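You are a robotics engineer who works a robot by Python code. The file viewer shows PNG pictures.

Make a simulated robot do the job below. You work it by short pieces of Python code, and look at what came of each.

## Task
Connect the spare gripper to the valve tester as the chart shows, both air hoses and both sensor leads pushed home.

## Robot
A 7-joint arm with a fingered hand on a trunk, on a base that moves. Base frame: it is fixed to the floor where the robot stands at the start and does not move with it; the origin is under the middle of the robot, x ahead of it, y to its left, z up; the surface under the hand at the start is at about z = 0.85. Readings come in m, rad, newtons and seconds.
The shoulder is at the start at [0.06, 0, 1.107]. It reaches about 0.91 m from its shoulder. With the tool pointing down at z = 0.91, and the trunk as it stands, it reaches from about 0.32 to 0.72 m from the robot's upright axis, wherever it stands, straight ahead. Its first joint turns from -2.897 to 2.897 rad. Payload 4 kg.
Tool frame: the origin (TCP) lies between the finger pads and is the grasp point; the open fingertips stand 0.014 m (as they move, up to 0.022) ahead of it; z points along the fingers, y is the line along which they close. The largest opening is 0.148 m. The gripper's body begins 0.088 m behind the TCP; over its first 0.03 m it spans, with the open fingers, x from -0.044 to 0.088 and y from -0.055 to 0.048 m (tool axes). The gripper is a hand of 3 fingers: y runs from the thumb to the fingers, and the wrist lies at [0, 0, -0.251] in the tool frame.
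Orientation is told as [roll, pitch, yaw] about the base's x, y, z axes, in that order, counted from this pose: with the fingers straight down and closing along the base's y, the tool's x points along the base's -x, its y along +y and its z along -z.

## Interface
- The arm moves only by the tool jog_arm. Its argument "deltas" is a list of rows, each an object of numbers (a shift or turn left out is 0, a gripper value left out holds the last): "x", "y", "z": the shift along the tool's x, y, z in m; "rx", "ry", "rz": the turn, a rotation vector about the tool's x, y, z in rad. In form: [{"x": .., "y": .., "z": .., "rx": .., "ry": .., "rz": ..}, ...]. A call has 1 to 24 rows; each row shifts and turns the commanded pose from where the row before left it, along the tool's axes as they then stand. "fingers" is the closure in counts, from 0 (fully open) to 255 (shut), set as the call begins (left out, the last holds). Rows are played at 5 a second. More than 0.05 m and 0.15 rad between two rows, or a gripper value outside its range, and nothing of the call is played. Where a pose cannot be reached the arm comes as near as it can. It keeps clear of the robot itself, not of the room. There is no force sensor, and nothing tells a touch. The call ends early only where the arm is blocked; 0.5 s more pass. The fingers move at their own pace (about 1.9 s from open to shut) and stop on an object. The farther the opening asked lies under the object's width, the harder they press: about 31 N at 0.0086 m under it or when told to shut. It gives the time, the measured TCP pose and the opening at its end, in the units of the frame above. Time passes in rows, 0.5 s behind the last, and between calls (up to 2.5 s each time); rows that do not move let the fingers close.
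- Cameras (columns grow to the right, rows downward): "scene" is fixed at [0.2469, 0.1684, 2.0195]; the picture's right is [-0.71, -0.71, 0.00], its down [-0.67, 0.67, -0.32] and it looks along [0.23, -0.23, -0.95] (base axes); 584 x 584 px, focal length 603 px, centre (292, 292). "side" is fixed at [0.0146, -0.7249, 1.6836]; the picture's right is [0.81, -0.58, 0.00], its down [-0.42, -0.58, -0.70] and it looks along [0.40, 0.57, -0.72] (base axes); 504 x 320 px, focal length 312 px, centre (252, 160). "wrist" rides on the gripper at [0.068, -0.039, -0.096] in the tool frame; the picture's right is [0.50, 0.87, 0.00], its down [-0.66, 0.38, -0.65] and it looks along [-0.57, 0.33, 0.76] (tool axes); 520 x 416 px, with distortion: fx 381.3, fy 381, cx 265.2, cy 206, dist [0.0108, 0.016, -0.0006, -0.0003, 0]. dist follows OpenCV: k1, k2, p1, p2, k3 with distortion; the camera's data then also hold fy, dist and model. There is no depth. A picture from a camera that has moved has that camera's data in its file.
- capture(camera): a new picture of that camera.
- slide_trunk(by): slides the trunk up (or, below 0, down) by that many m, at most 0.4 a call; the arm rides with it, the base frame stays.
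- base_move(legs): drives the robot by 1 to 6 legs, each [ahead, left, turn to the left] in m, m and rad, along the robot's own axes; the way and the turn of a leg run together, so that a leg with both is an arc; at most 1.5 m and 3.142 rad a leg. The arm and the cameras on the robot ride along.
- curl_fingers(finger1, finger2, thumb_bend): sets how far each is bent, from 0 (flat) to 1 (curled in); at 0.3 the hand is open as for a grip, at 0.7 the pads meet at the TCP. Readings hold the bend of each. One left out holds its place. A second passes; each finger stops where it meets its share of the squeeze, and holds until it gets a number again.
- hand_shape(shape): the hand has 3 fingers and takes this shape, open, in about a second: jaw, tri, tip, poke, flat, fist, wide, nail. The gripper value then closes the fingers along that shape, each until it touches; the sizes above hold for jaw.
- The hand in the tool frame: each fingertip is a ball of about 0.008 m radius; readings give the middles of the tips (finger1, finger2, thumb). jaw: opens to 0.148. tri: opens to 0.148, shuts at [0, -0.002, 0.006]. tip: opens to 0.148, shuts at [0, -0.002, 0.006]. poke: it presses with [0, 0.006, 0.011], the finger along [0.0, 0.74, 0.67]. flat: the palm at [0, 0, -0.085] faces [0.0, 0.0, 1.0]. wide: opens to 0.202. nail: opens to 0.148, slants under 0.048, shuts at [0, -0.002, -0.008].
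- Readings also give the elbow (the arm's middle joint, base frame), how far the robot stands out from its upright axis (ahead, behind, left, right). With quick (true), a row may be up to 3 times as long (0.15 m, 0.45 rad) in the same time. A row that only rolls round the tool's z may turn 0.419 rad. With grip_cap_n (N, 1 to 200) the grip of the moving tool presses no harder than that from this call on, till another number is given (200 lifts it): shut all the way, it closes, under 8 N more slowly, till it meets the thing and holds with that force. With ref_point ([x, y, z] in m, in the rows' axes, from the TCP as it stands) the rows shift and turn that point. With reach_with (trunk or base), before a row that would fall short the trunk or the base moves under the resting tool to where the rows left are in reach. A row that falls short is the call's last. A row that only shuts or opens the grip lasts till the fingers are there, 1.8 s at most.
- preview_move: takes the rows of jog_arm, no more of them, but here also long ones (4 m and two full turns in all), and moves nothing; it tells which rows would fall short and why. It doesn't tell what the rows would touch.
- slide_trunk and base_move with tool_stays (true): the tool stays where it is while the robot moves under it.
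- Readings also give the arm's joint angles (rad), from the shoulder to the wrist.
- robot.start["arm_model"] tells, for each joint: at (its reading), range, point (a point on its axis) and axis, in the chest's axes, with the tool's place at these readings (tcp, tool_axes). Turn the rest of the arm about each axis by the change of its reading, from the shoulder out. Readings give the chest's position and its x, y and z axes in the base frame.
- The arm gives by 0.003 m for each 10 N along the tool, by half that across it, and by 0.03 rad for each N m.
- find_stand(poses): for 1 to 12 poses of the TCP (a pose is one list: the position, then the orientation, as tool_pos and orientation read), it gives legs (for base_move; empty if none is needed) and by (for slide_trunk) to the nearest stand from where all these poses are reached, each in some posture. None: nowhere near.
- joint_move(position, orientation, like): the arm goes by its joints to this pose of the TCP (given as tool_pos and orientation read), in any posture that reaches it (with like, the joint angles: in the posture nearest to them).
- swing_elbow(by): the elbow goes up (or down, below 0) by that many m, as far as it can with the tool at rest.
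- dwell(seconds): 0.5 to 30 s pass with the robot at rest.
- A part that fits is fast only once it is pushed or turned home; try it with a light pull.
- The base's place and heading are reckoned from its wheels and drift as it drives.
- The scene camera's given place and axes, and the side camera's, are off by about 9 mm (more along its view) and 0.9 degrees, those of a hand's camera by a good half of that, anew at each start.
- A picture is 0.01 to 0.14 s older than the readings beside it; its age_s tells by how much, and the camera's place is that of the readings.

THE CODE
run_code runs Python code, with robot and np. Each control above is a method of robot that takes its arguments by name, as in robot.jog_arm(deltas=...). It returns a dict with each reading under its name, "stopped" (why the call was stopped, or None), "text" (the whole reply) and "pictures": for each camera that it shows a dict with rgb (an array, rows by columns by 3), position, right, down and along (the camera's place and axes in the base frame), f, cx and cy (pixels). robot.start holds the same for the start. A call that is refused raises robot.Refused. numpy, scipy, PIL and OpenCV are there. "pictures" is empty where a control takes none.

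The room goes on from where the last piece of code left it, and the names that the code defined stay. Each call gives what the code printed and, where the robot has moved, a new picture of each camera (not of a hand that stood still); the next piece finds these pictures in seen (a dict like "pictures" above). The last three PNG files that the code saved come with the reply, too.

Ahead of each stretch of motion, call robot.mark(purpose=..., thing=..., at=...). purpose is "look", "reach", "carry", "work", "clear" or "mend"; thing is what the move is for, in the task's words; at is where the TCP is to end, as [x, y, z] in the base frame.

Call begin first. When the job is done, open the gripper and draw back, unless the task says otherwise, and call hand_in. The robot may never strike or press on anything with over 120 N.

Request:
begin()

```text
The code runs in /workdir/runs/start0.
t: 0.0
tool_pos: [0.2232, -0.2478, 1.2532]
orientation: [-0.001, -0.001, 0.0]
gripper_width: 0.148
shape: jaw
bend: [0.3, 0.3, 0.3]
fingertips: [[0.0708, 0.0409, 0.0055], [-0.0718, 0.041, 0.007], [0.0006, -0.082, 0.0063]]
joint angles: [0.339, -0.211, -0.52, 1.672, -0.105, 1.651, -2.428]
elbow: [0.0192, -0.0038, 1.4439]
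trunk travel left (down, up): [-0.542, 0.048]
robot x, y, heading: [0.0015, 0.0011, 0.001]
stands out: [0.306, 0.285, 0.311, 0.339]
chest position: [0.0003, -0.0005, 1.1065]
chest axes: [[1.0, 0.0, 0.0], [0.0, 1.0, 0.0], [0.0, 0.0, 1.0]]
at 0 s; pictures: scene, wrist, side
```

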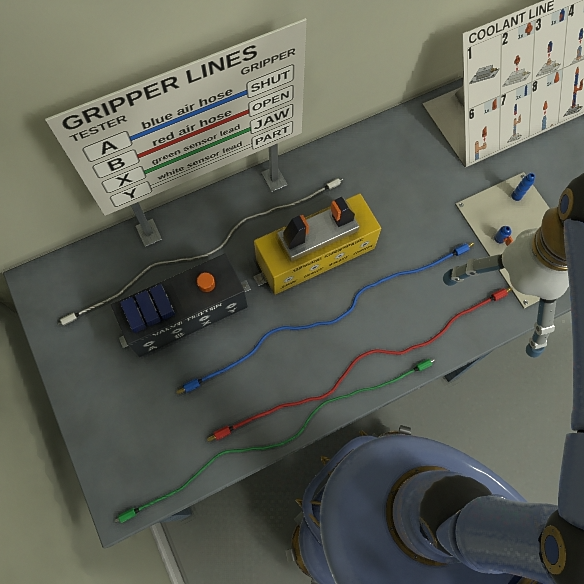

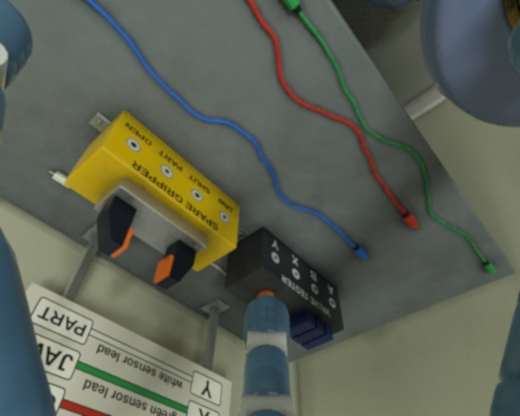

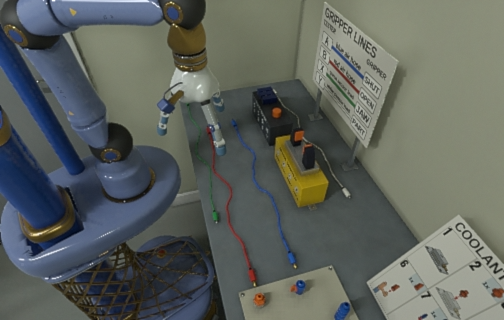

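```python
import numpy as np, cv2
from PIL import Image
print(robot.start.keys())
for k,v in robot.start.items():
    if k not in ('pictures','text'): print(k,v)
P=robot.start['pictures']
for c,p in P.items():
    print(c,{k:v for k,v in p.items() if k!='rgb'})
def save(img,name,box=None,s=3):
    a=img['rgb'] if isinstance(img,dict) else img
    if box is not None:
        a=a[box[1]:box[3],box[0]:box[2]]
    a=cv2.resize(np.ascontiguousarray(a),None,fx=s,fy=s,interpolation=cv2.INTER_CUBIC)
    Image.fromarray(a).save(name)
save(P['scene'],'s0.png',(40,150,400,400),4)
save(P['wrist'],'w0.png',None,2.5)
save(P['side'],'d0.png',(150,60,400,320),4)
```

```text
dict_keys(['stopped', 'text', 't', 'tool_pos', 'orientation', 'gripper_width', 'shape', 'bend', 'fingertips', 'joint angles', 'elbow', 'trunk travel left (down, up)', 'robot x, y, heading', 'stands out', 'chest position', 'chest axes', 'pictures', 'arm_model'])
stopped None
t 0.0
tool_pos [0.2232, -0.2478, 1.2532]
orientation [-0.001, -0.001, 0.0]
gripper_width 0.148
shape jaw
bend [0.3, 0.3, 0.3]
fingertips [[0.0708, 0.0409, 0.0055], [-0.0718, 0.041, 0.007], [0.0006, -0.082, 0.0063]]
joint angles [0.339, -0.211, -0.52, 1.672, -0.105, 1.651, -2.428]
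elbow [0.0192, -0.0038, 1.4439]
trunk travel left (down, up) [-0.542, 0.048]
robot x, y, heading [0.0015, 0.0011, 0.001]
stands out [0.306, 0.285, 0.311, 0.339]
chest position [0.0003, -0.0005, 1.1065]
chest axes [[1.0, 0.0, 0.0], [0.0, 1.0, 0.0], [0.0, 0.0, 1.0]]
arm_model {'at': [0.3379, -0.21049, -0.52046, 1.67255, -0.10437, 1.65195, -2.4281], 'range': [[-2.86234, 2.86234], [-1.46608, 2.05949], [-2.56563, 2.56563], [0.03491, 2.56563], [-2.86234, 2.86234], [-2.00713, 2.00713], [-3.00197, 3.00197]], 'point': [[0.06, 0.0, -0.1617], [0.06, 0.0, 0.0002], [0.0401, 0.007, 0.0989], [0.0169, -0.0041, 0.336], [0.0796, -0.0824, 0.3806], [0.2231, -0.2481, 0.3984], [0.2231, -0.2481, 0.3284]], 'axis': [[0.0, 0.0, -1.0], [0.3314, 0.9435, 0.0], [-0.1971, 0.0692, 0.9779], [0.7463, 0.6574, 0.1039], [0.6524, -0.7535, 0.081], [0.756, 0.6546, 0.0], [0.0, 0.0, -1.0]], 'slides': [False, False, False, False, False, False, False], 'tcp': [0.2231, -0.2481, 0.1477], 'tool_axes': [[-1.0, -0.0001, 0.0], [-0.0001, 1.0, 0.0], [0.0, 0.0, -1.0]]}
scene {'position': array([0.2469, 0.1684, 2.0195]), 'right': array([-0.7091, -0.7051,  0.    ]), 'down': array([-0.6682,  0.672 , -0.3191]), 'along': array([ 0.225 , -0.2263, -0.9477]), 'f': 602.9, 'cx': 292.0, 'cy': 292.0, 'age_s': 0.067}
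wrist {'position': array([ 0.1552, -0.2881,  1.3513]), 'right': array([-0.5003,  0.8659, -0.001 ]), 'down': array([0.6545, 0.3789, 0.6543]), 'along': array([ 0.5669,  0.3266, -0.7563]), 'f': 381.3, 'cx': 265.2, 'cy': 206.0, 'fy': 381.0, 'dist': array([ 0.0108,  0.016 , -0.0006, -0.0003,  0.    ]), 'model': 'radial', 'age_s': 0.094}
side {'position': array([ 0.0146, -0.7249,  1.6836]), 'right': array([ 0.8141, -0.5807,  0.    ]), 'down': array([-0.4168, -0.5842, -0.6964]), 'along': array([ 0.4044,  0.5669, -0.7177]), 'f': 311.7, 'cx': 252.0, 'cy': 160.0, 'age_s': 0.09}
at 0 s; pictures: s0.png, w0.png, d0.png
```

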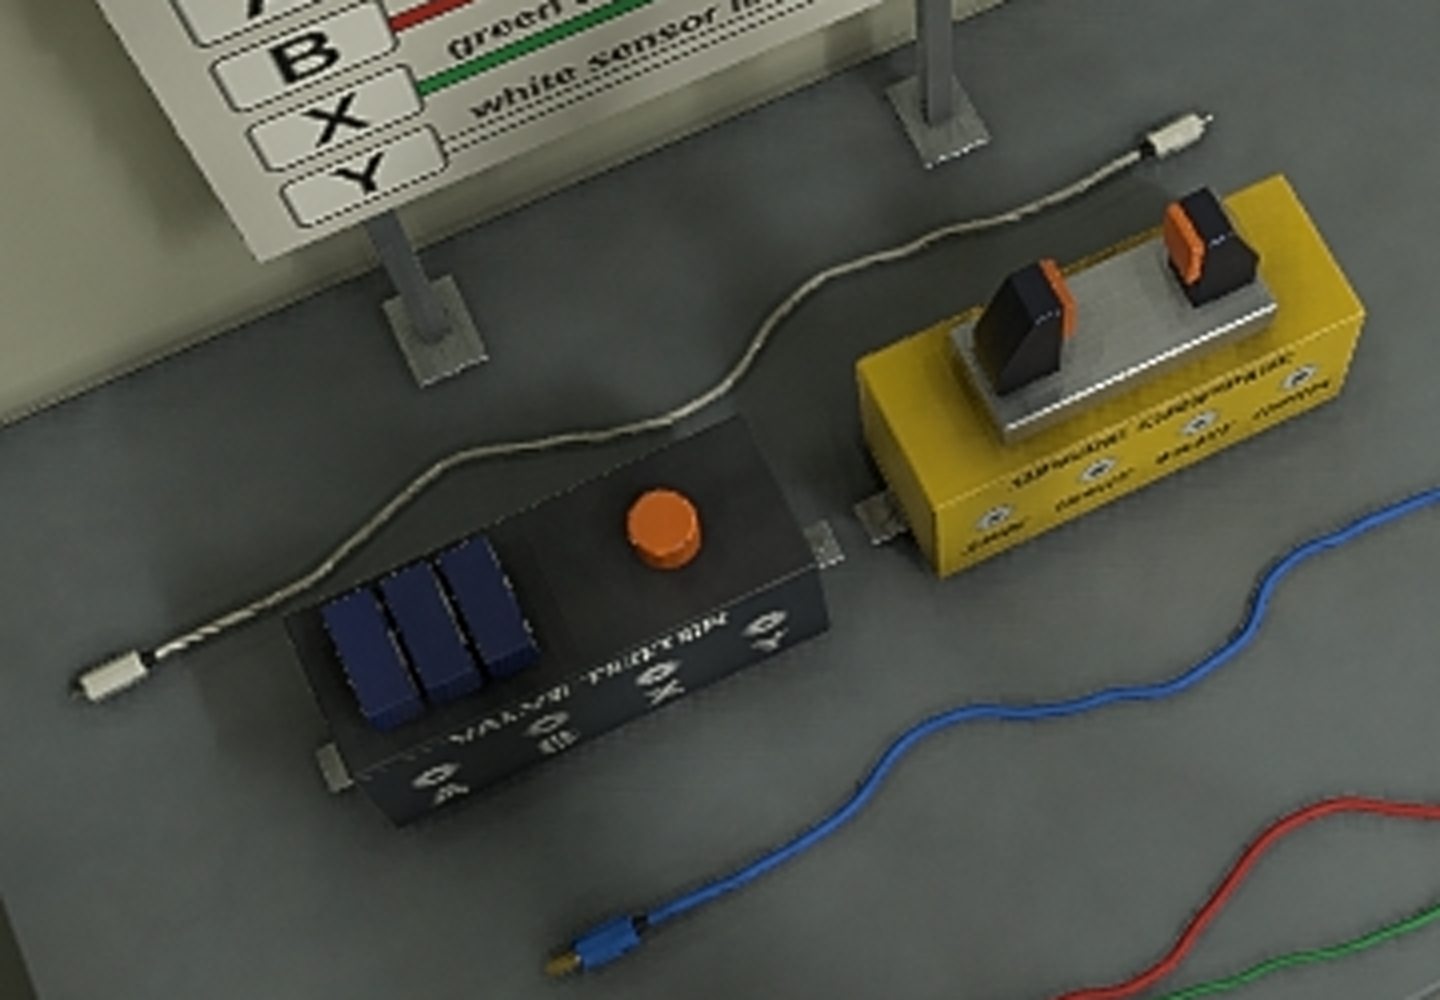

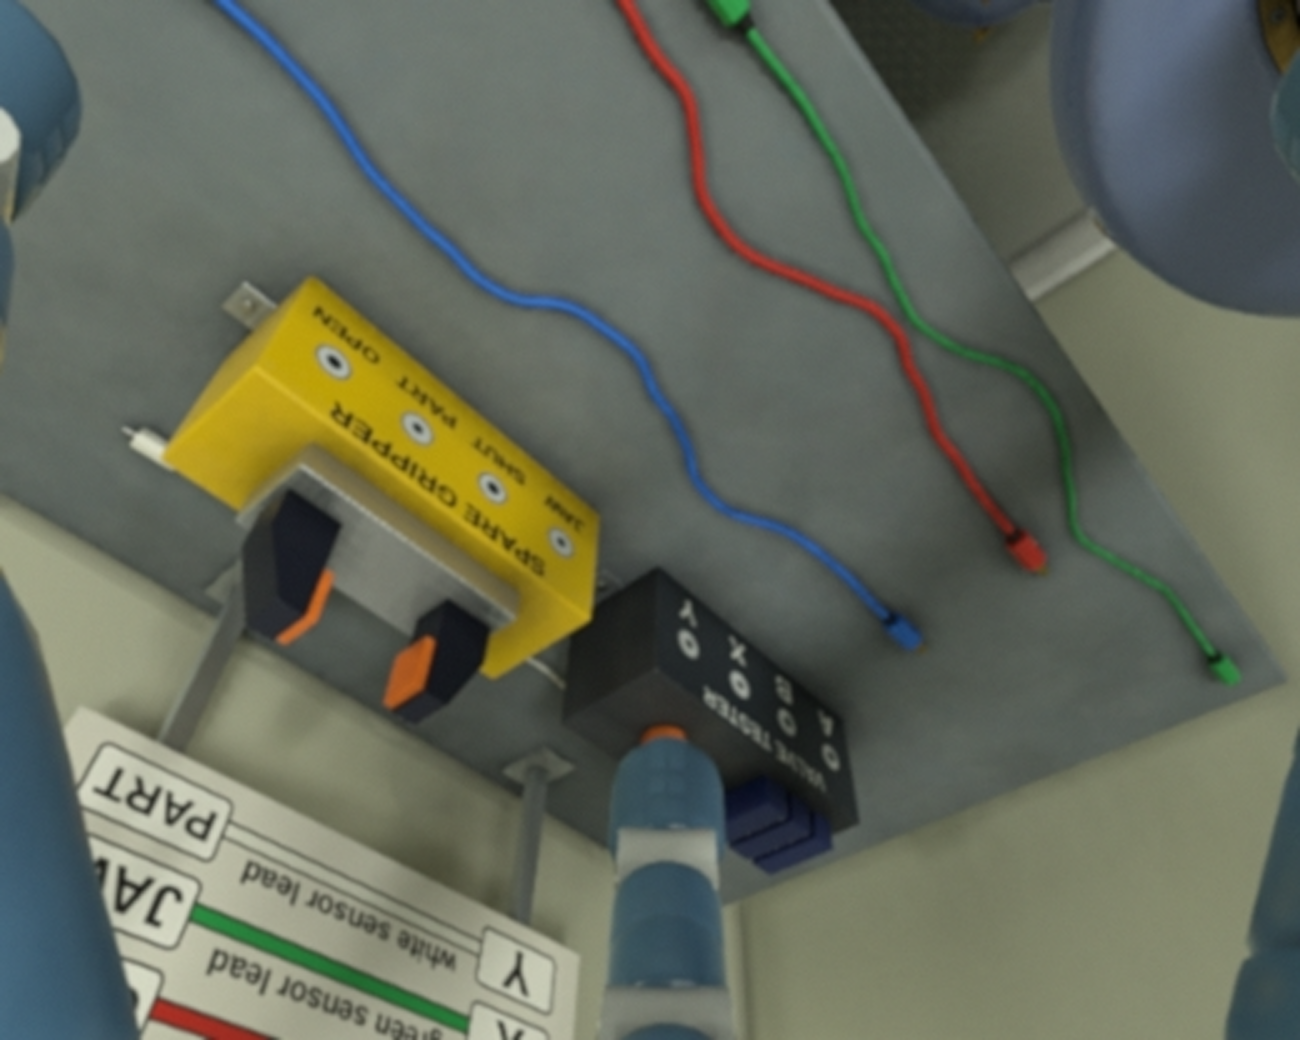

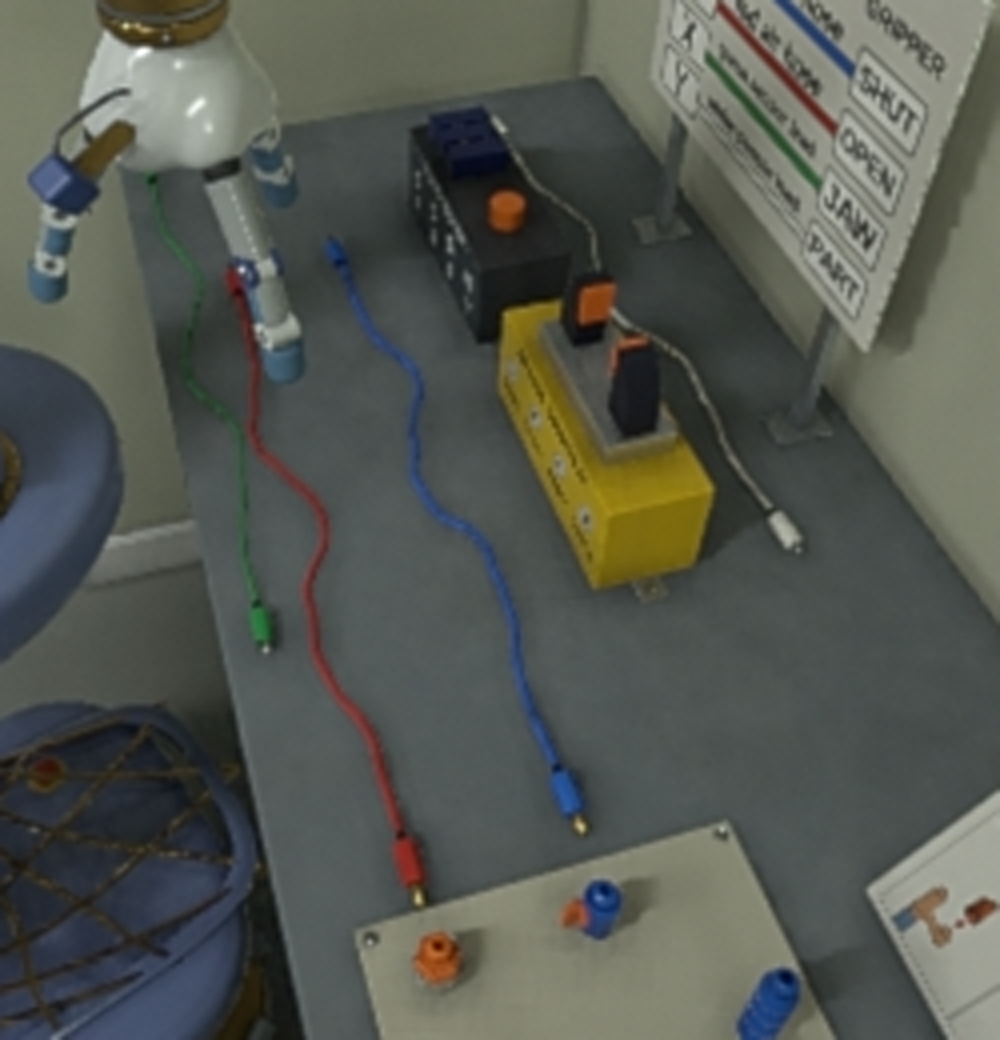

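```python
def cap(cam,n=1):
    ims=[];p=None
    for i in range(n):
        r=robot.capture(camera=cam); p=r['pictures'][cam]; ims.append(p['rgb'].astype(np.float32))
    p=dict(p); p['rgbf']=np.mean(ims,0); p['rgb']=np.clip(p['rgbf']+.5,0,255).astype(np.uint8)
    return p
S0=cap('scene',6); W0=cap('wrist',6); D0=cap('side',6)
print(np.abs(S0['rgbf']-P['scene']['rgb']).mean())
def zoom(p,box,s,name=None,grid=10,gain=1.0,pts=None):
    a=p['rgbf'] if 'rgbf' in p else p['rgb'].astype(np.float32)
    x0,y0,x1,y1=box
    M=np.array([[s,0,-(x0-0.5)*s-0.5],[0,s,-(y0-0.5)*s-0.5]],float)
    b=cv2.warpAffine(a,M,(int((x1-x0)*s),int((y1-y0)*s)),flags=cv2.INTER_CUBIC)
    b=np.clip(b*gain,0,255).astype(np.uint8).copy()
    if grid:
        for x in range(int(np.ceil(x0/grid))*grid,x1,grid):
            X=int(round((x-x0+0.5)*s-0.5)); cv2.line(b,(X,0),(X,8),(255,255,0),1); cv2.putText(b,str(x),(X-12,20),0,0.4,(255,255,0),1)
        for y in range(int(np.ceil(y0/grid))*grid,y1,grid):
            Y=int(round((y-y0+0.5)*s-0.5)); cv2.line(b,(0,Y),(8,Y),(255,255,0),1); cv2.putText(b,str(y),(10,Y+4),0,0.4,(255,255,0),1)
    if pts is not None:
        for q in pts:
            X=int(round((q[0]-x0+0.5)*s-0.5));Y=int(round((q[1]-y0+0.5)*s-0.5))
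            cv2.drawMarker(b,(X,Y),(255,0,255),cv2.MARKER_CROSS,9,1)
    if name: Image.fromarray(b).save(name)
    return b
zoom(S0,(40,10,320,220),4,'a.png',20)
zoom(S0,(240,170,390,310),8,'b.png',10,1.3)
zoom(S0,(100,240,260,370),8,'c.png',10,1.8)
```

```text
0.6664722
at 0 s; pictures: a.png, b.png, c.png
```

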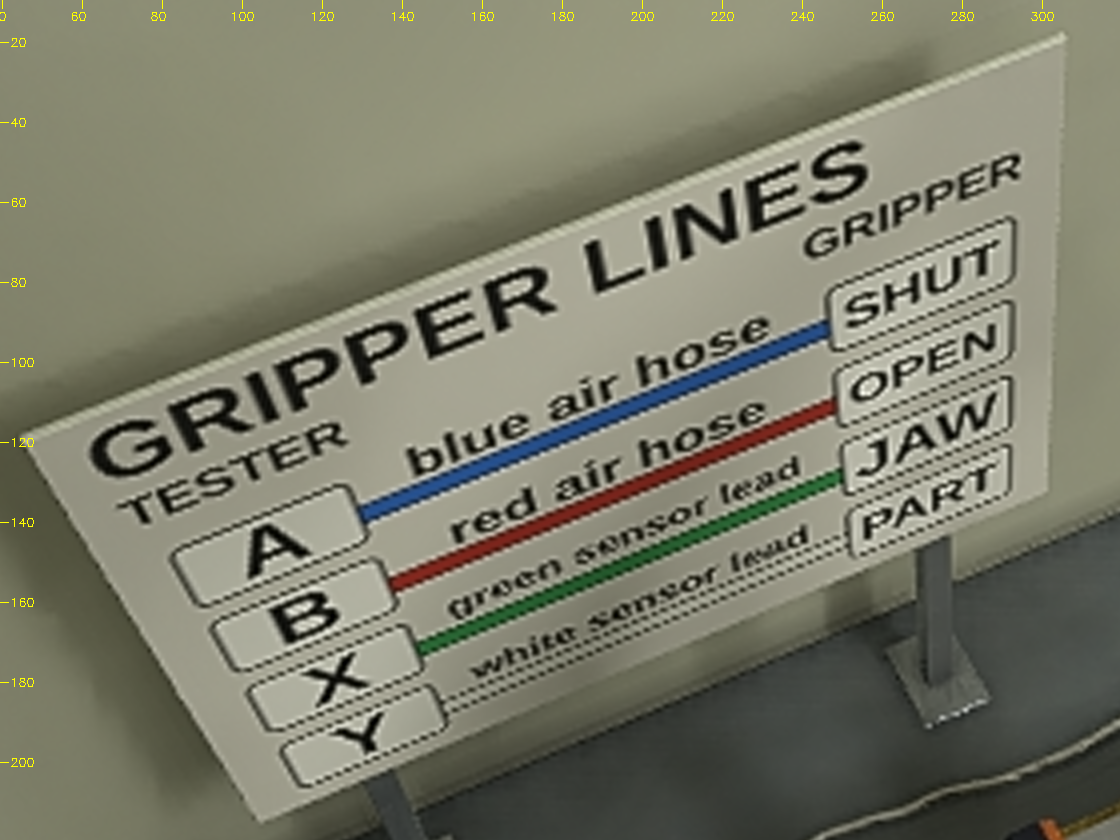

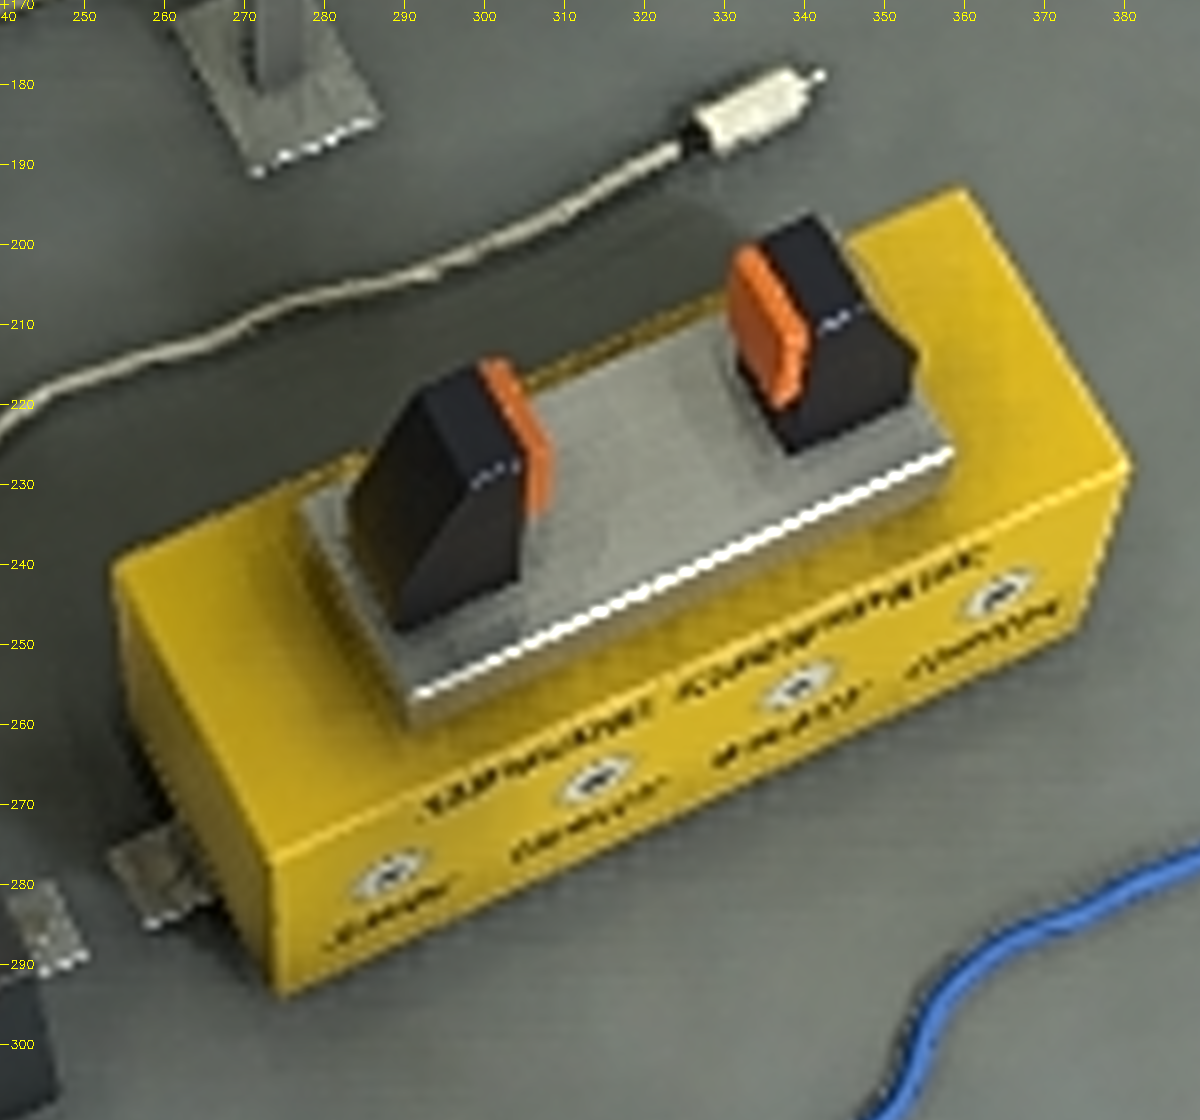

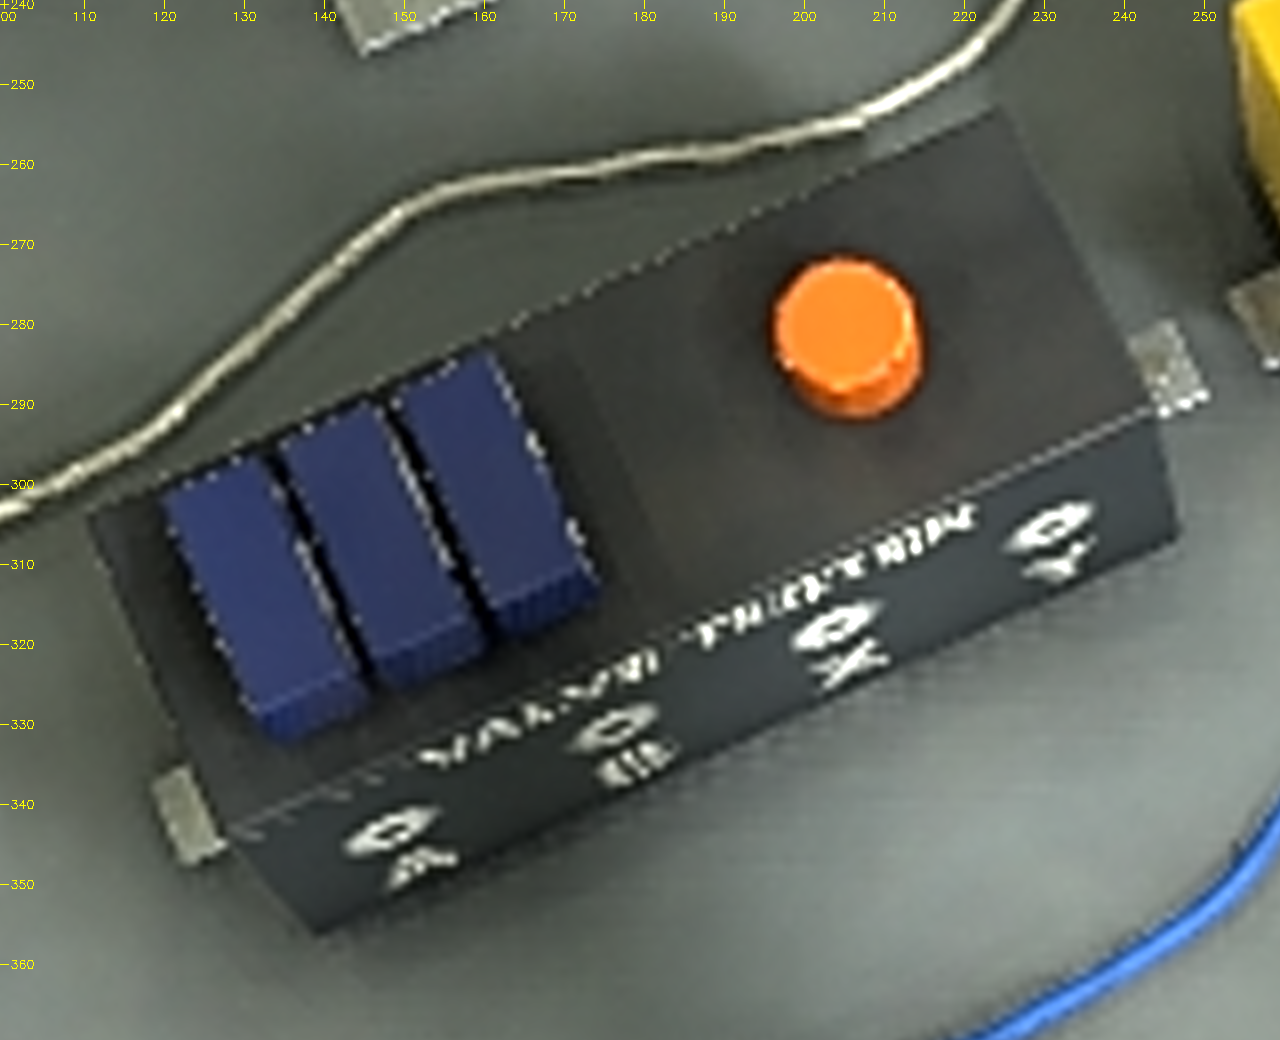

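```python
zoom(W0,(40,100,260,300),6,'a.png',10,1.3)
zoom(W0,(210,200,380,360),7,'b.png',10,1.8)
zoom(D0,(220,70,370,230),7,'c.png',10,1.5)
```

```text
at 0 s; pictures: a.png, b.png, c.png
```

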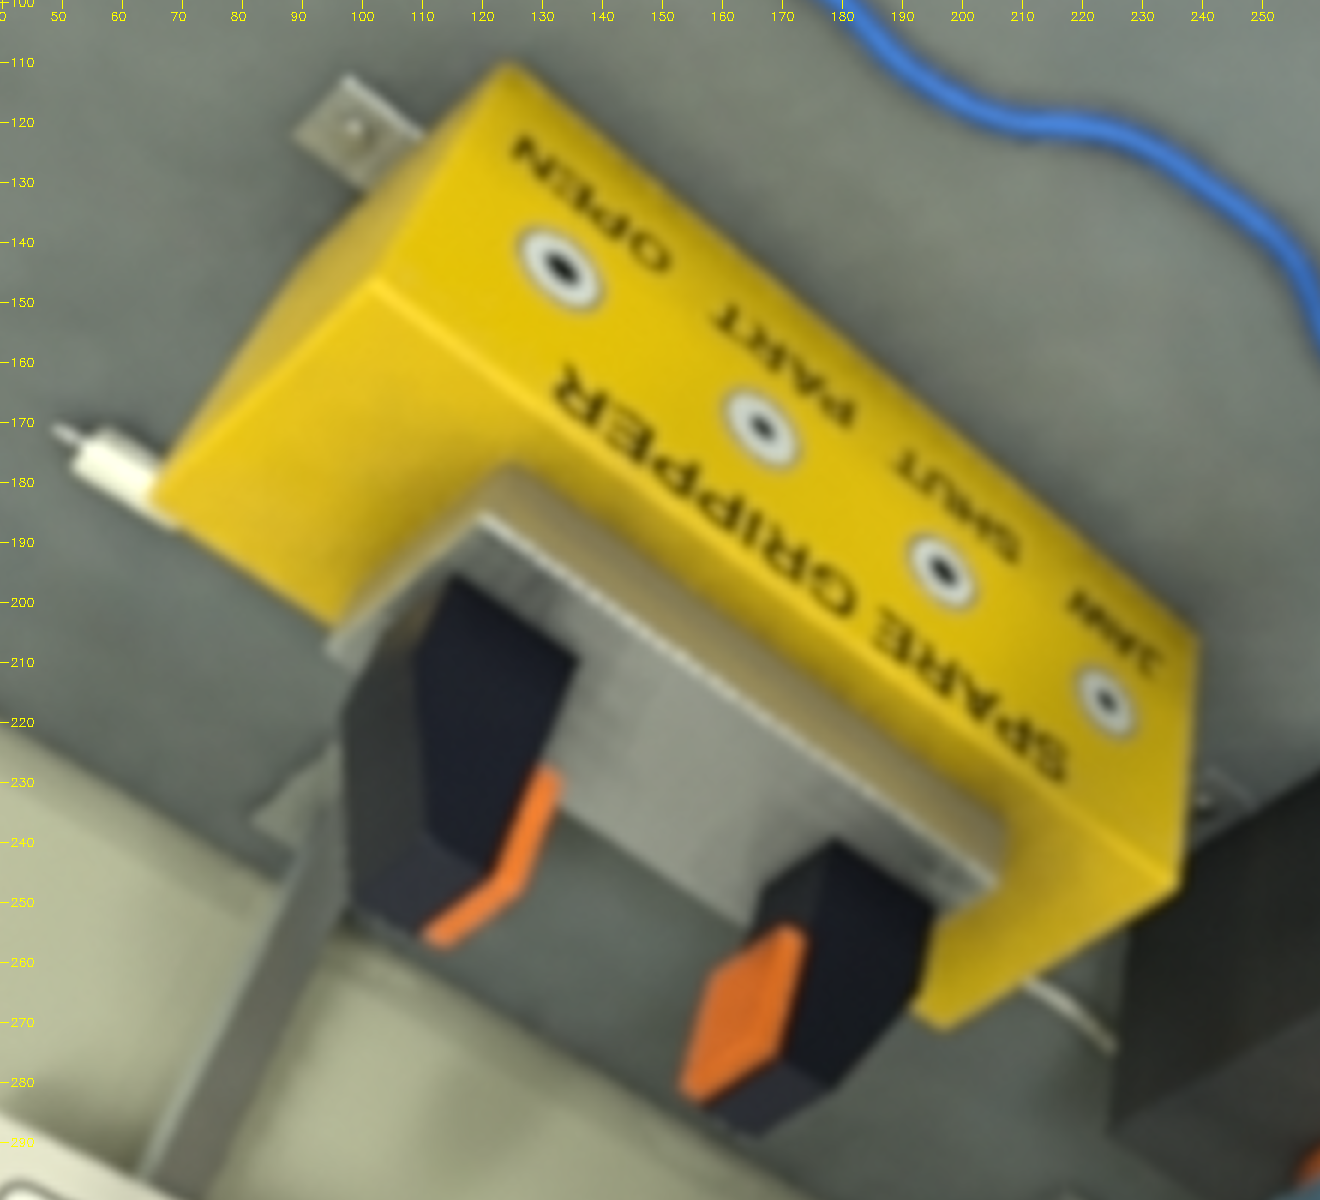

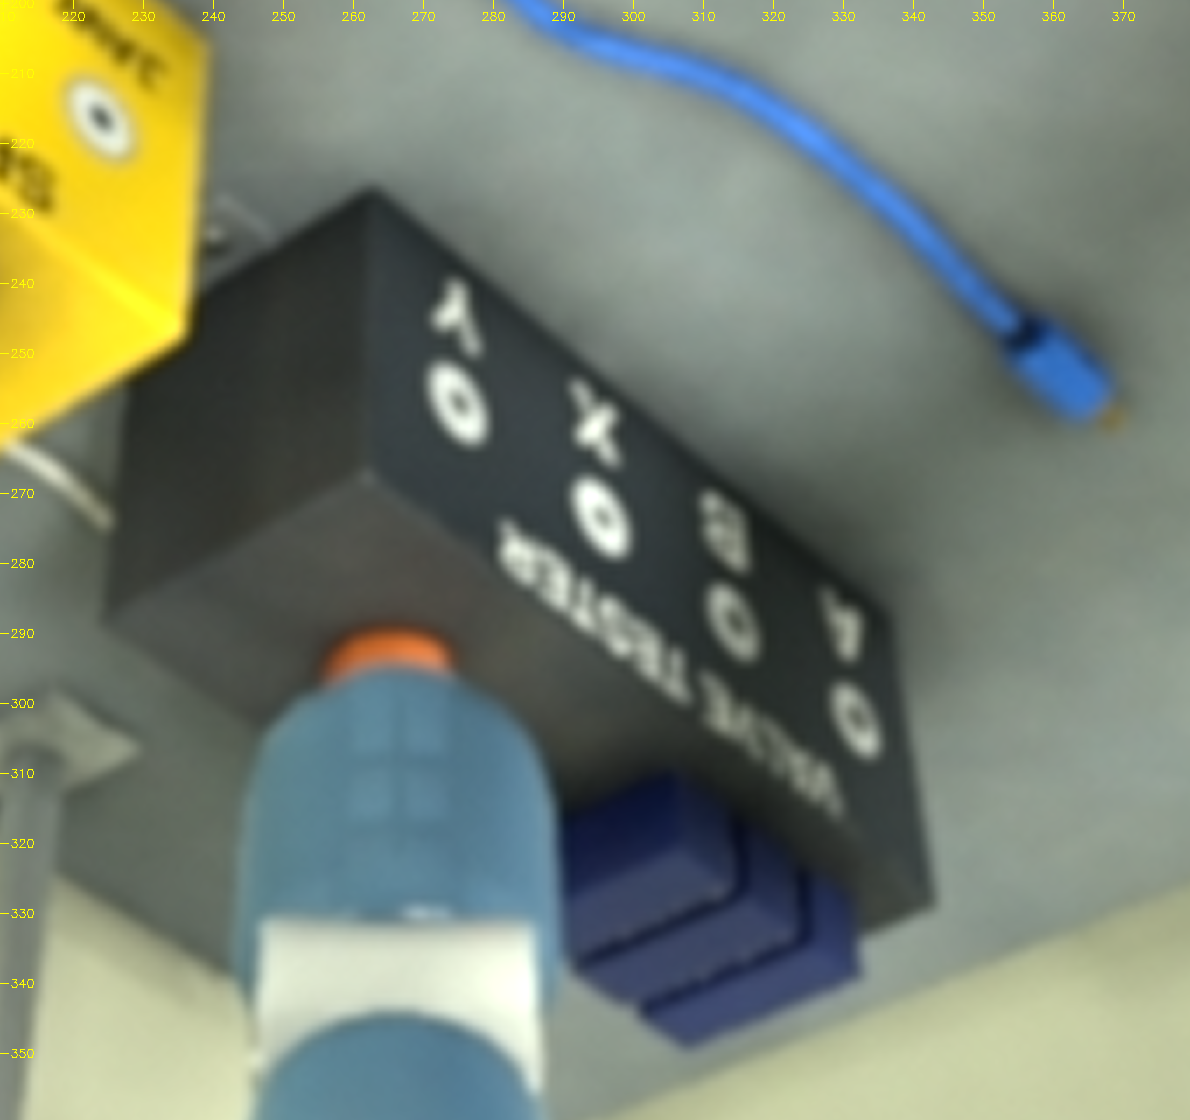

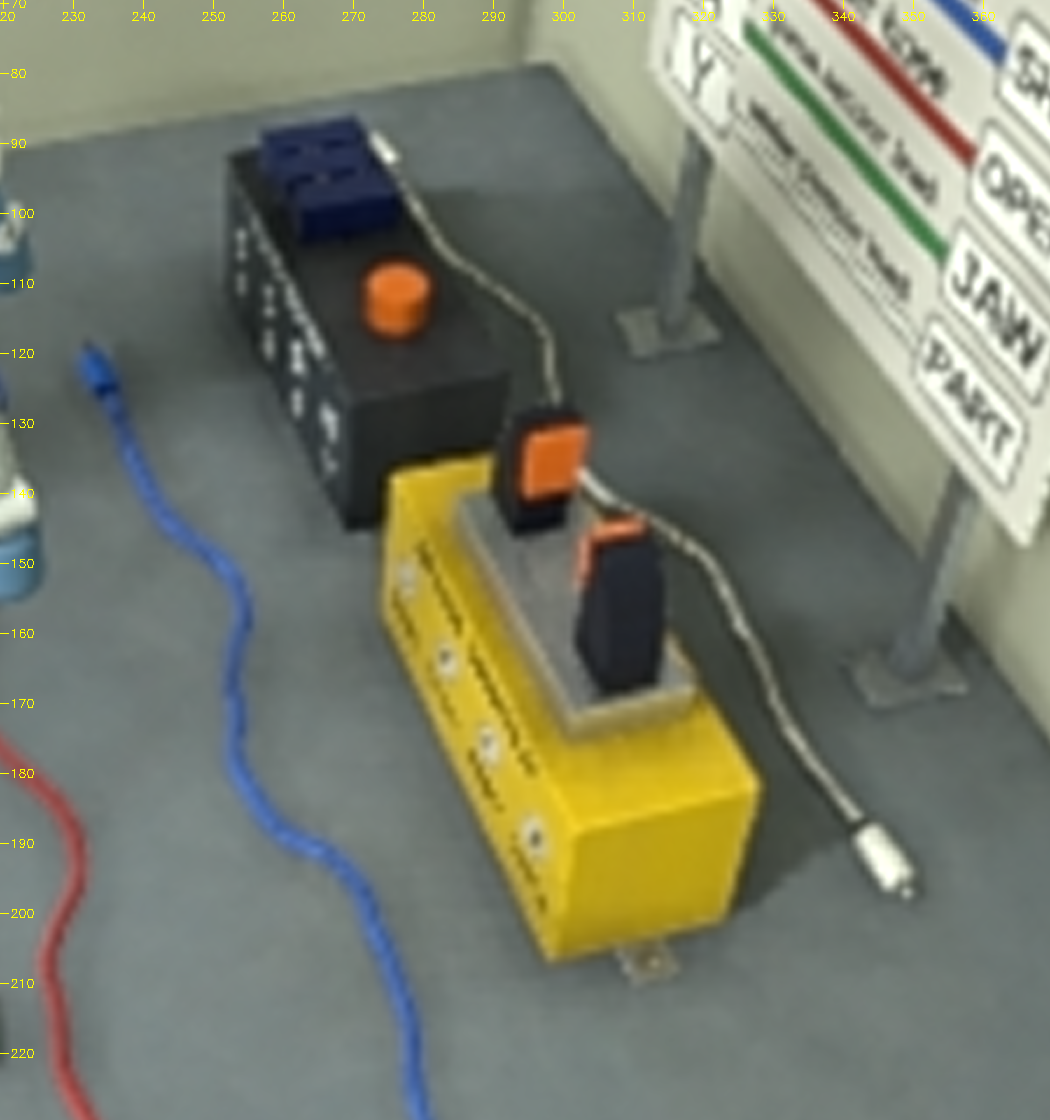

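```python
def mont(p,cs,h=20,s=9,name='a.png',gain=1.4,cols=4,pts=None):
    ts=[zoom(p,(int(c[0])-h,int(c[1])-h,int(c[0])+h,int(c[1])+h),s,None,10,gain,pts) for c in cs]
    while len(ts)%cols: ts.append(np.zeros_like(ts[0]))
    Image.fromarray(np.vstack([np.hstack(ts[i:i+cols]) for i in range(0,len(ts),cols)])).save(name)
mont(S0,[(190,386),(220,434),(127,515),(68,320),(463,250),(500,294),(425,366),(334,184)],name='a.png')
mont(D0,[(233,123),(209,130),(188,104),(274,91),(292,260),(252,276),(215,216),(346,193)],name='b.png')
mont(W0,[(362,253),(411,221),(489,267),(292,20)],name='c.png')
```

```text
at 0 s; pictures: a.png, b.png, c.png
```

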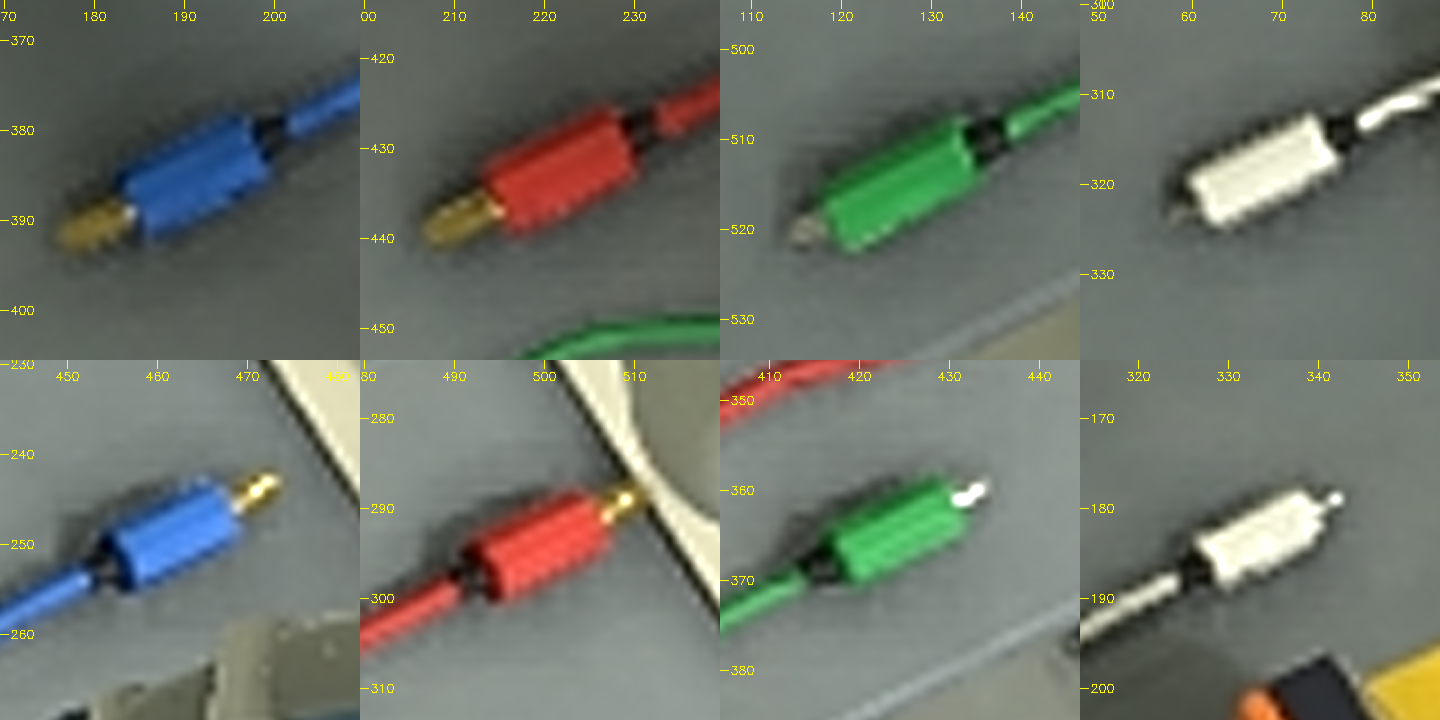

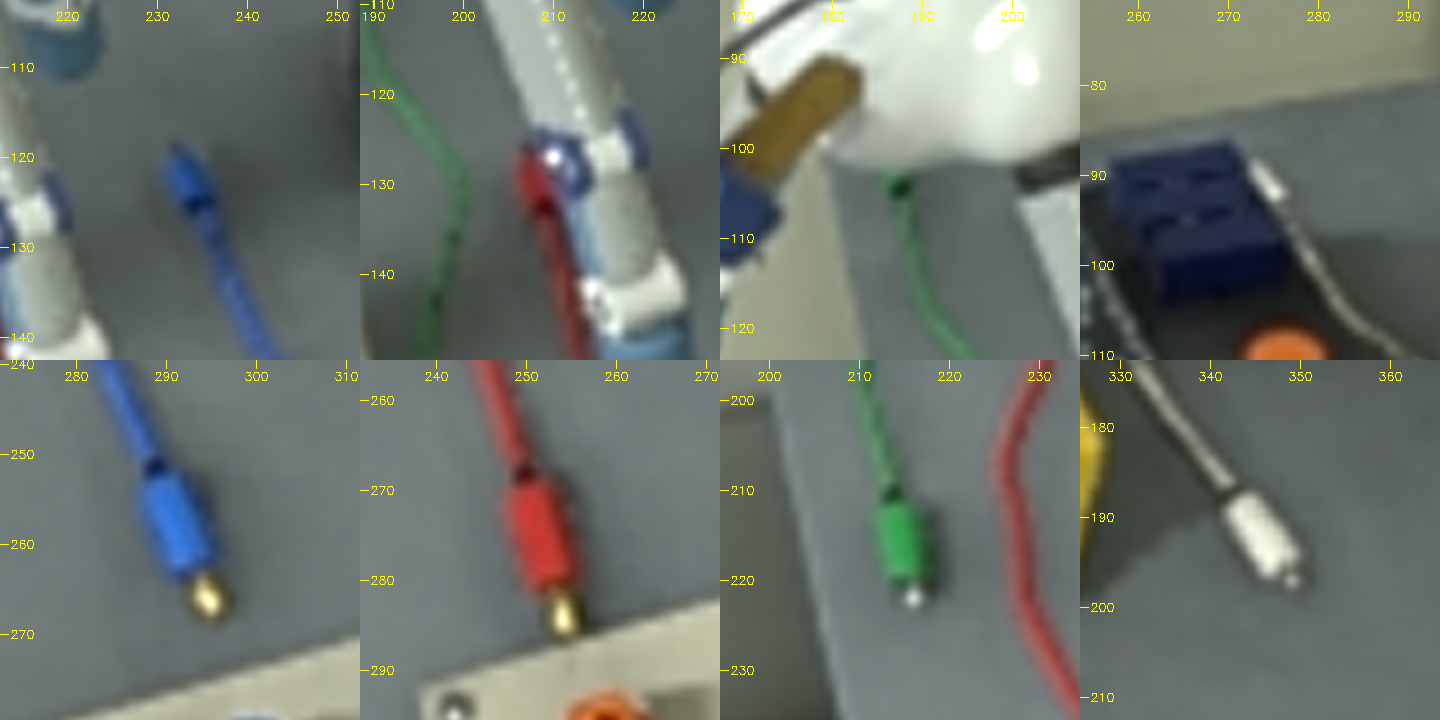

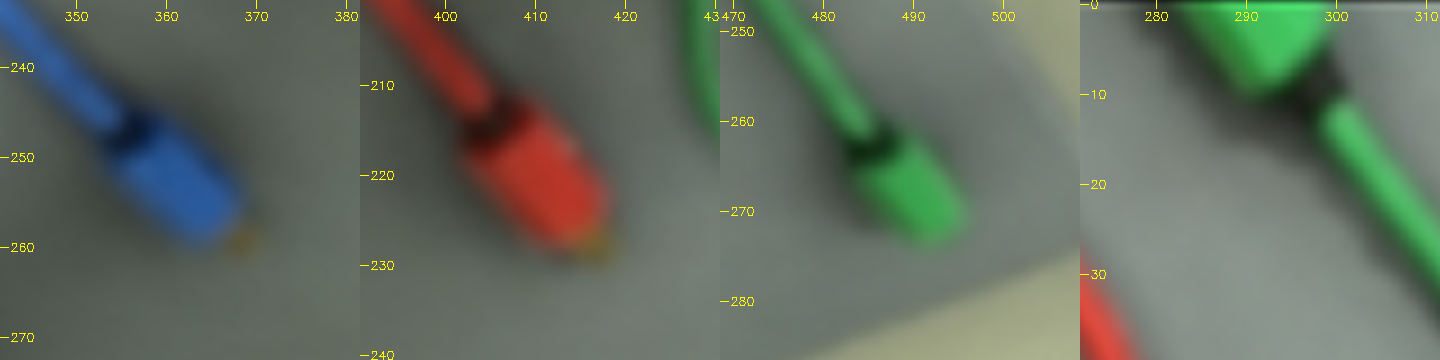

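```python
from scipy.spatial.transform import Rotation as Rot
from scipy.optimize import least_squares
np.set_printoptions(precision=4,suppress=True,linewidth=160)
R0=np.diag([-1.,1,-1])
def o2R(o): return Rot.from_euler('xyz',o).as_matrix()@R0
def R2o(R): return Rot.from_matrix(R@R0.T).as_euler('xyz')
def camRT(p,d=None):
    Rc=np.array([p['right'],p['down'],p['along']]).T
    u,_,vt=np.linalg.svd(Rc); Rc=u@vt
    t=np.array(p['position'],float)
    if d is not None:
        t=t+Rc@d[:3]; Rc=Rc@Rot.from_rotvec(d[3:6]).as_matrix()
    return Rc,t
def proj(p,X,d=None):
    Rc,t=camRT(p,d); q=(np.atleast_2d(X)-t)@Rc
    x=q[:,0]/q[:,2]; y=q[:,1]/q[:,2]
    if 'dist' in p:
        k1,k2,p1,p2,k3=p['dist']; r2=x*x+y*y; k=1+k1*r2+k2*r2*r2
        x,y=x*k+2*p1*x*y+p2*(r2+2*x*x), y*k+p1*(r2+2*y*y)+2*p2*x*y
    uv=np.stack([p['f']*x+p['cx']-.5,p.get('fy',p['f'])*y+p['cy']-.5],1)
    return uv[0] if np.ndim(X)==1 else uv
def ray(p,uv,d=None):
    Rc,t=camRT(p,d)
    K=np.array([[p['f'],0,p['cx']-.5],[0,p.get('fy',p['f']),p['cy']-.5],[0,0,1]])
    n=cv2.undistortPoints(np.array([[uv]],float),K,np.array(p.get('dist',np.zeros(5)),float))[0,0]
    v=Rc@np.array([n[0],n[1],1]); return t,v/np.linalg.norm(v)
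def onz(p,uv,z,d=None):
    t,v=ray(p,uv,d); return t+v*(z-t[2])/v[2]
obsS=dict(JAW=(288.2,278.7),SHUT=(313.9,266.9),PART=(339.3,255.3),OPEN=(364.2,243.8),gTFL=(273.6,277.1),gTFR=(380.8,227.7),gTBR=(359.8,192.9),gTBL=(253.6,240.4),gBFL=(274.9,294.3),gBFR=(374.3,248.6),
 A=(148.6,343.4),B=(176.2,330.4),X=(203.9,317.8),Y=(230.8,305.3),tTFR=(243.9,290.8),tBFR=(247.3,306.4),tBFL=(139.1,356.7),tTFL=(128.1,343.9),tTBR=(224.3,252.7),
 bL=(191.3,385.1),rL=(221.8,432.6),gL=(126.3,514.9),bR=(461.7,249.1),rR=(499.6,294.2),gR=(424.6,364.6),wR=(333.6,183.3))
obsW=dict(OPEN=(133.1,144.4),PART=(166.6,170.8),SHUT=(196.4,194.8),JAW=(223.9,216.6),gBFR=(124.6,109.6),gTFR=(102.1,146.9),gTBR=(64.3,182.1),gTFL=(236.3,247.3),gBFL=(239.3,205.4),gTBL=(197.1,271.4),
 Y=(275.0,257.1),X=(295.4,273.4),B=(314.1,288.4),A=(331.7,302.3),tBFR=(262.7,226.1),tTFR=(262.1,267.3),tTBR=(224.3,288.4),tTFL=(343.3,328.9),tBFL=(336.4,287.0),bL=(360.8,252.2),rL=(410.2,220.0),gL=(489.5,267.3))
obsD=dict(OPEN=(296.0,189.3),PART=(289.3,176.0),SHUT=(283.3,163.7),JAW=(277.7,152.4),Y=(266.7,129.1),X=(262.1,120.3),B=(258.0,112.0),A=(254.0,104.0),gTFR=(302.1,188.1),gTBR=(328.1,181.7),gBFR=(298.6,207.1),gTFL=(275.4,137.0),
 bL=(233.3,122.5),bR=(291.5,258.0),rR=(251.8,275.3),gR=(215.0,215.5),wR=(345.6,192.3))
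views=[(S0,'scene',obsS),(W0,'wrist',obsW),(D0,'side',obsD)]
names=list(obsS)
def res(x):
    D={'scene':x[:6],'wrist':x[6:12],'side':x[12:18]}; X=x[18:].reshape(-1,3); r=[]
    for p,c,o in views:
        ks=list(o); r+=list(((proj(p,X[[names.index(k) for k in ks]],D[c])-np.array([o[k] for k in ks]))/0.4).ravel())
    for c,s in (('scene',1),('wrist',.55),('side',1)):
        r+=list(D[c][:3]/(0.006*s))+list(D[c][3:]/(0.009*s))
    zs=[X[names.index(k),2] for k in ('gBFL','gBFR','tBFR','tBFL')]; r+=list((zs-np.mean(zs))/0.001)
    zs=[X[names.index(k),2] for k in ('bL','rL','gL','bR','rR','gR','wR')]; r+=list((zs-np.mean(zs))/0.001)
    return np.array(r)
x0=np.r_[np.zeros(18),np.array([onz(S0,obsS[k],0.88) for k in names]).ravel()]
sol=least_squares(res,x0); x=sol.x
print(np.sqrt(np.mean(sol.fun**2)),x[:18].reshape(3,6))
PT={k:x[18:].reshape(-1,3)[i] for i,k in enumerate(names)}
DC={'scene':x[:6],'wrist':x[6:12],'side':x[12:18]}
for k in names: print(k,PT[k])
```

```text
0.460386123753791 [[ 0.0052 -0.0034 -0.0031  0.0177  0.0121  0.0021]
 [ 0.0009  0.001   0.0017  0.0022 -0.0037 -0.004 ]
 [-0.0012  0.0022  0.0004 -0.0037 -0.0031 -0.003 ]]
JAW [ 0.5378 -0.1427  0.9105]
SHUT [ 0.5193 -0.1971  0.9101]
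PART [ 0.5003 -0.251   0.9099]
OPEN [ 0.482  -0.3052  0.9096]
gTFL [ 0.5477 -0.1131  0.9544]
gTFR [ 0.4729 -0.335   0.9527]
gTBR [ 0.5538 -0.3636  0.9514]
gTBL [ 0.6306 -0.1409  0.9533]
gBFL [ 0.5474 -0.1139  0.8571]
gBFR [ 0.4715 -0.335   0.8566]
A [0.6338 0.1368 0.9114]
B [0.6158 0.083  0.9109]
X [0.5965 0.0289 0.9116]
Y [ 0.578  -0.025   0.9116]
tTFR [ 0.5691 -0.0552  0.953 ]
tBFR [ 0.5689 -0.0556  0.8576]
tBFL [0.6454 0.1664 0.8567]
tTFL [0.6441 0.1647 0.955 ]
tTBR [ 0.652  -0.0826  0.9512]
bL [0.5282 0.1327 0.8657]
rL [0.421  0.1531 0.8658]
gL [0.4371 0.3728 0.8657]
bR [ 0.3377 -0.4588  0.8655]
rR [ 0.2189 -0.4352  0.8655]
gR [ 0.2338 -0.215   0.8658]
wR [ 0.6355 -0.3839  0.865 ]
at 0 s; pictures: none, as the robot has not moved
```

```python
st=robot.start
def tool(st): return np.array(st['tool_pos']),o2R(st['orientation'])
p,R=tool(st)
tips=np.array(st['fingertips'])@R.T+p
zoom(D0,(140,10,250,170),7,'a.png',10,1.3,pts=proj(D0,np.vstack([tips,p]),DC['side']))
zoom(S0,(430,170,584,370),6,'b.png',10,1.3,pts=proj(S0,np.vstack([tips,p]),DC['scene']))
print(proj(W0,np.vstack([tips,p]),DC['wrist']))
print(st['text'])
```

```text
[[536.7248  55.5808]
 [264.9733 315.6627]
 [ -0.6565  50.4721]
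 [266.446  189.9097]]
t: 0.0
tool_pos: [0.2232, -0.2478, 1.2532]
orientation: [-0.001, -0.001, 0.0]
gripper_width: 0.148
shape: jaw
bend: [0.3, 0.3, 0.3]
fingertips: [[0.0708, 0.0409, 0.0055], [-0.0718, 0.041, 0.007], [0.0006, -0.082, 0.0063]]
joint angles: [0.339, -0.211, -0.52, 1.672, -0.105, 1.651, -2.428]
elbow: [0.0192, -0.0038, 1.4439]
trunk travel left (down, up): [-0.542, 0.048]
robot x, y, heading: [0.0015, 0.0011, 0.001]
stands out: [0.306, 0.285, 0.311, 0.339]
chest position: [0.0003, -0.0005, 1.1065]
chest axes: [[1.0, 0.0, 0.0], [0.0, 1.0, 0.0], [0.0, 0.0, 1.0]]
at 0 s; pictures: a.png, b.png
```

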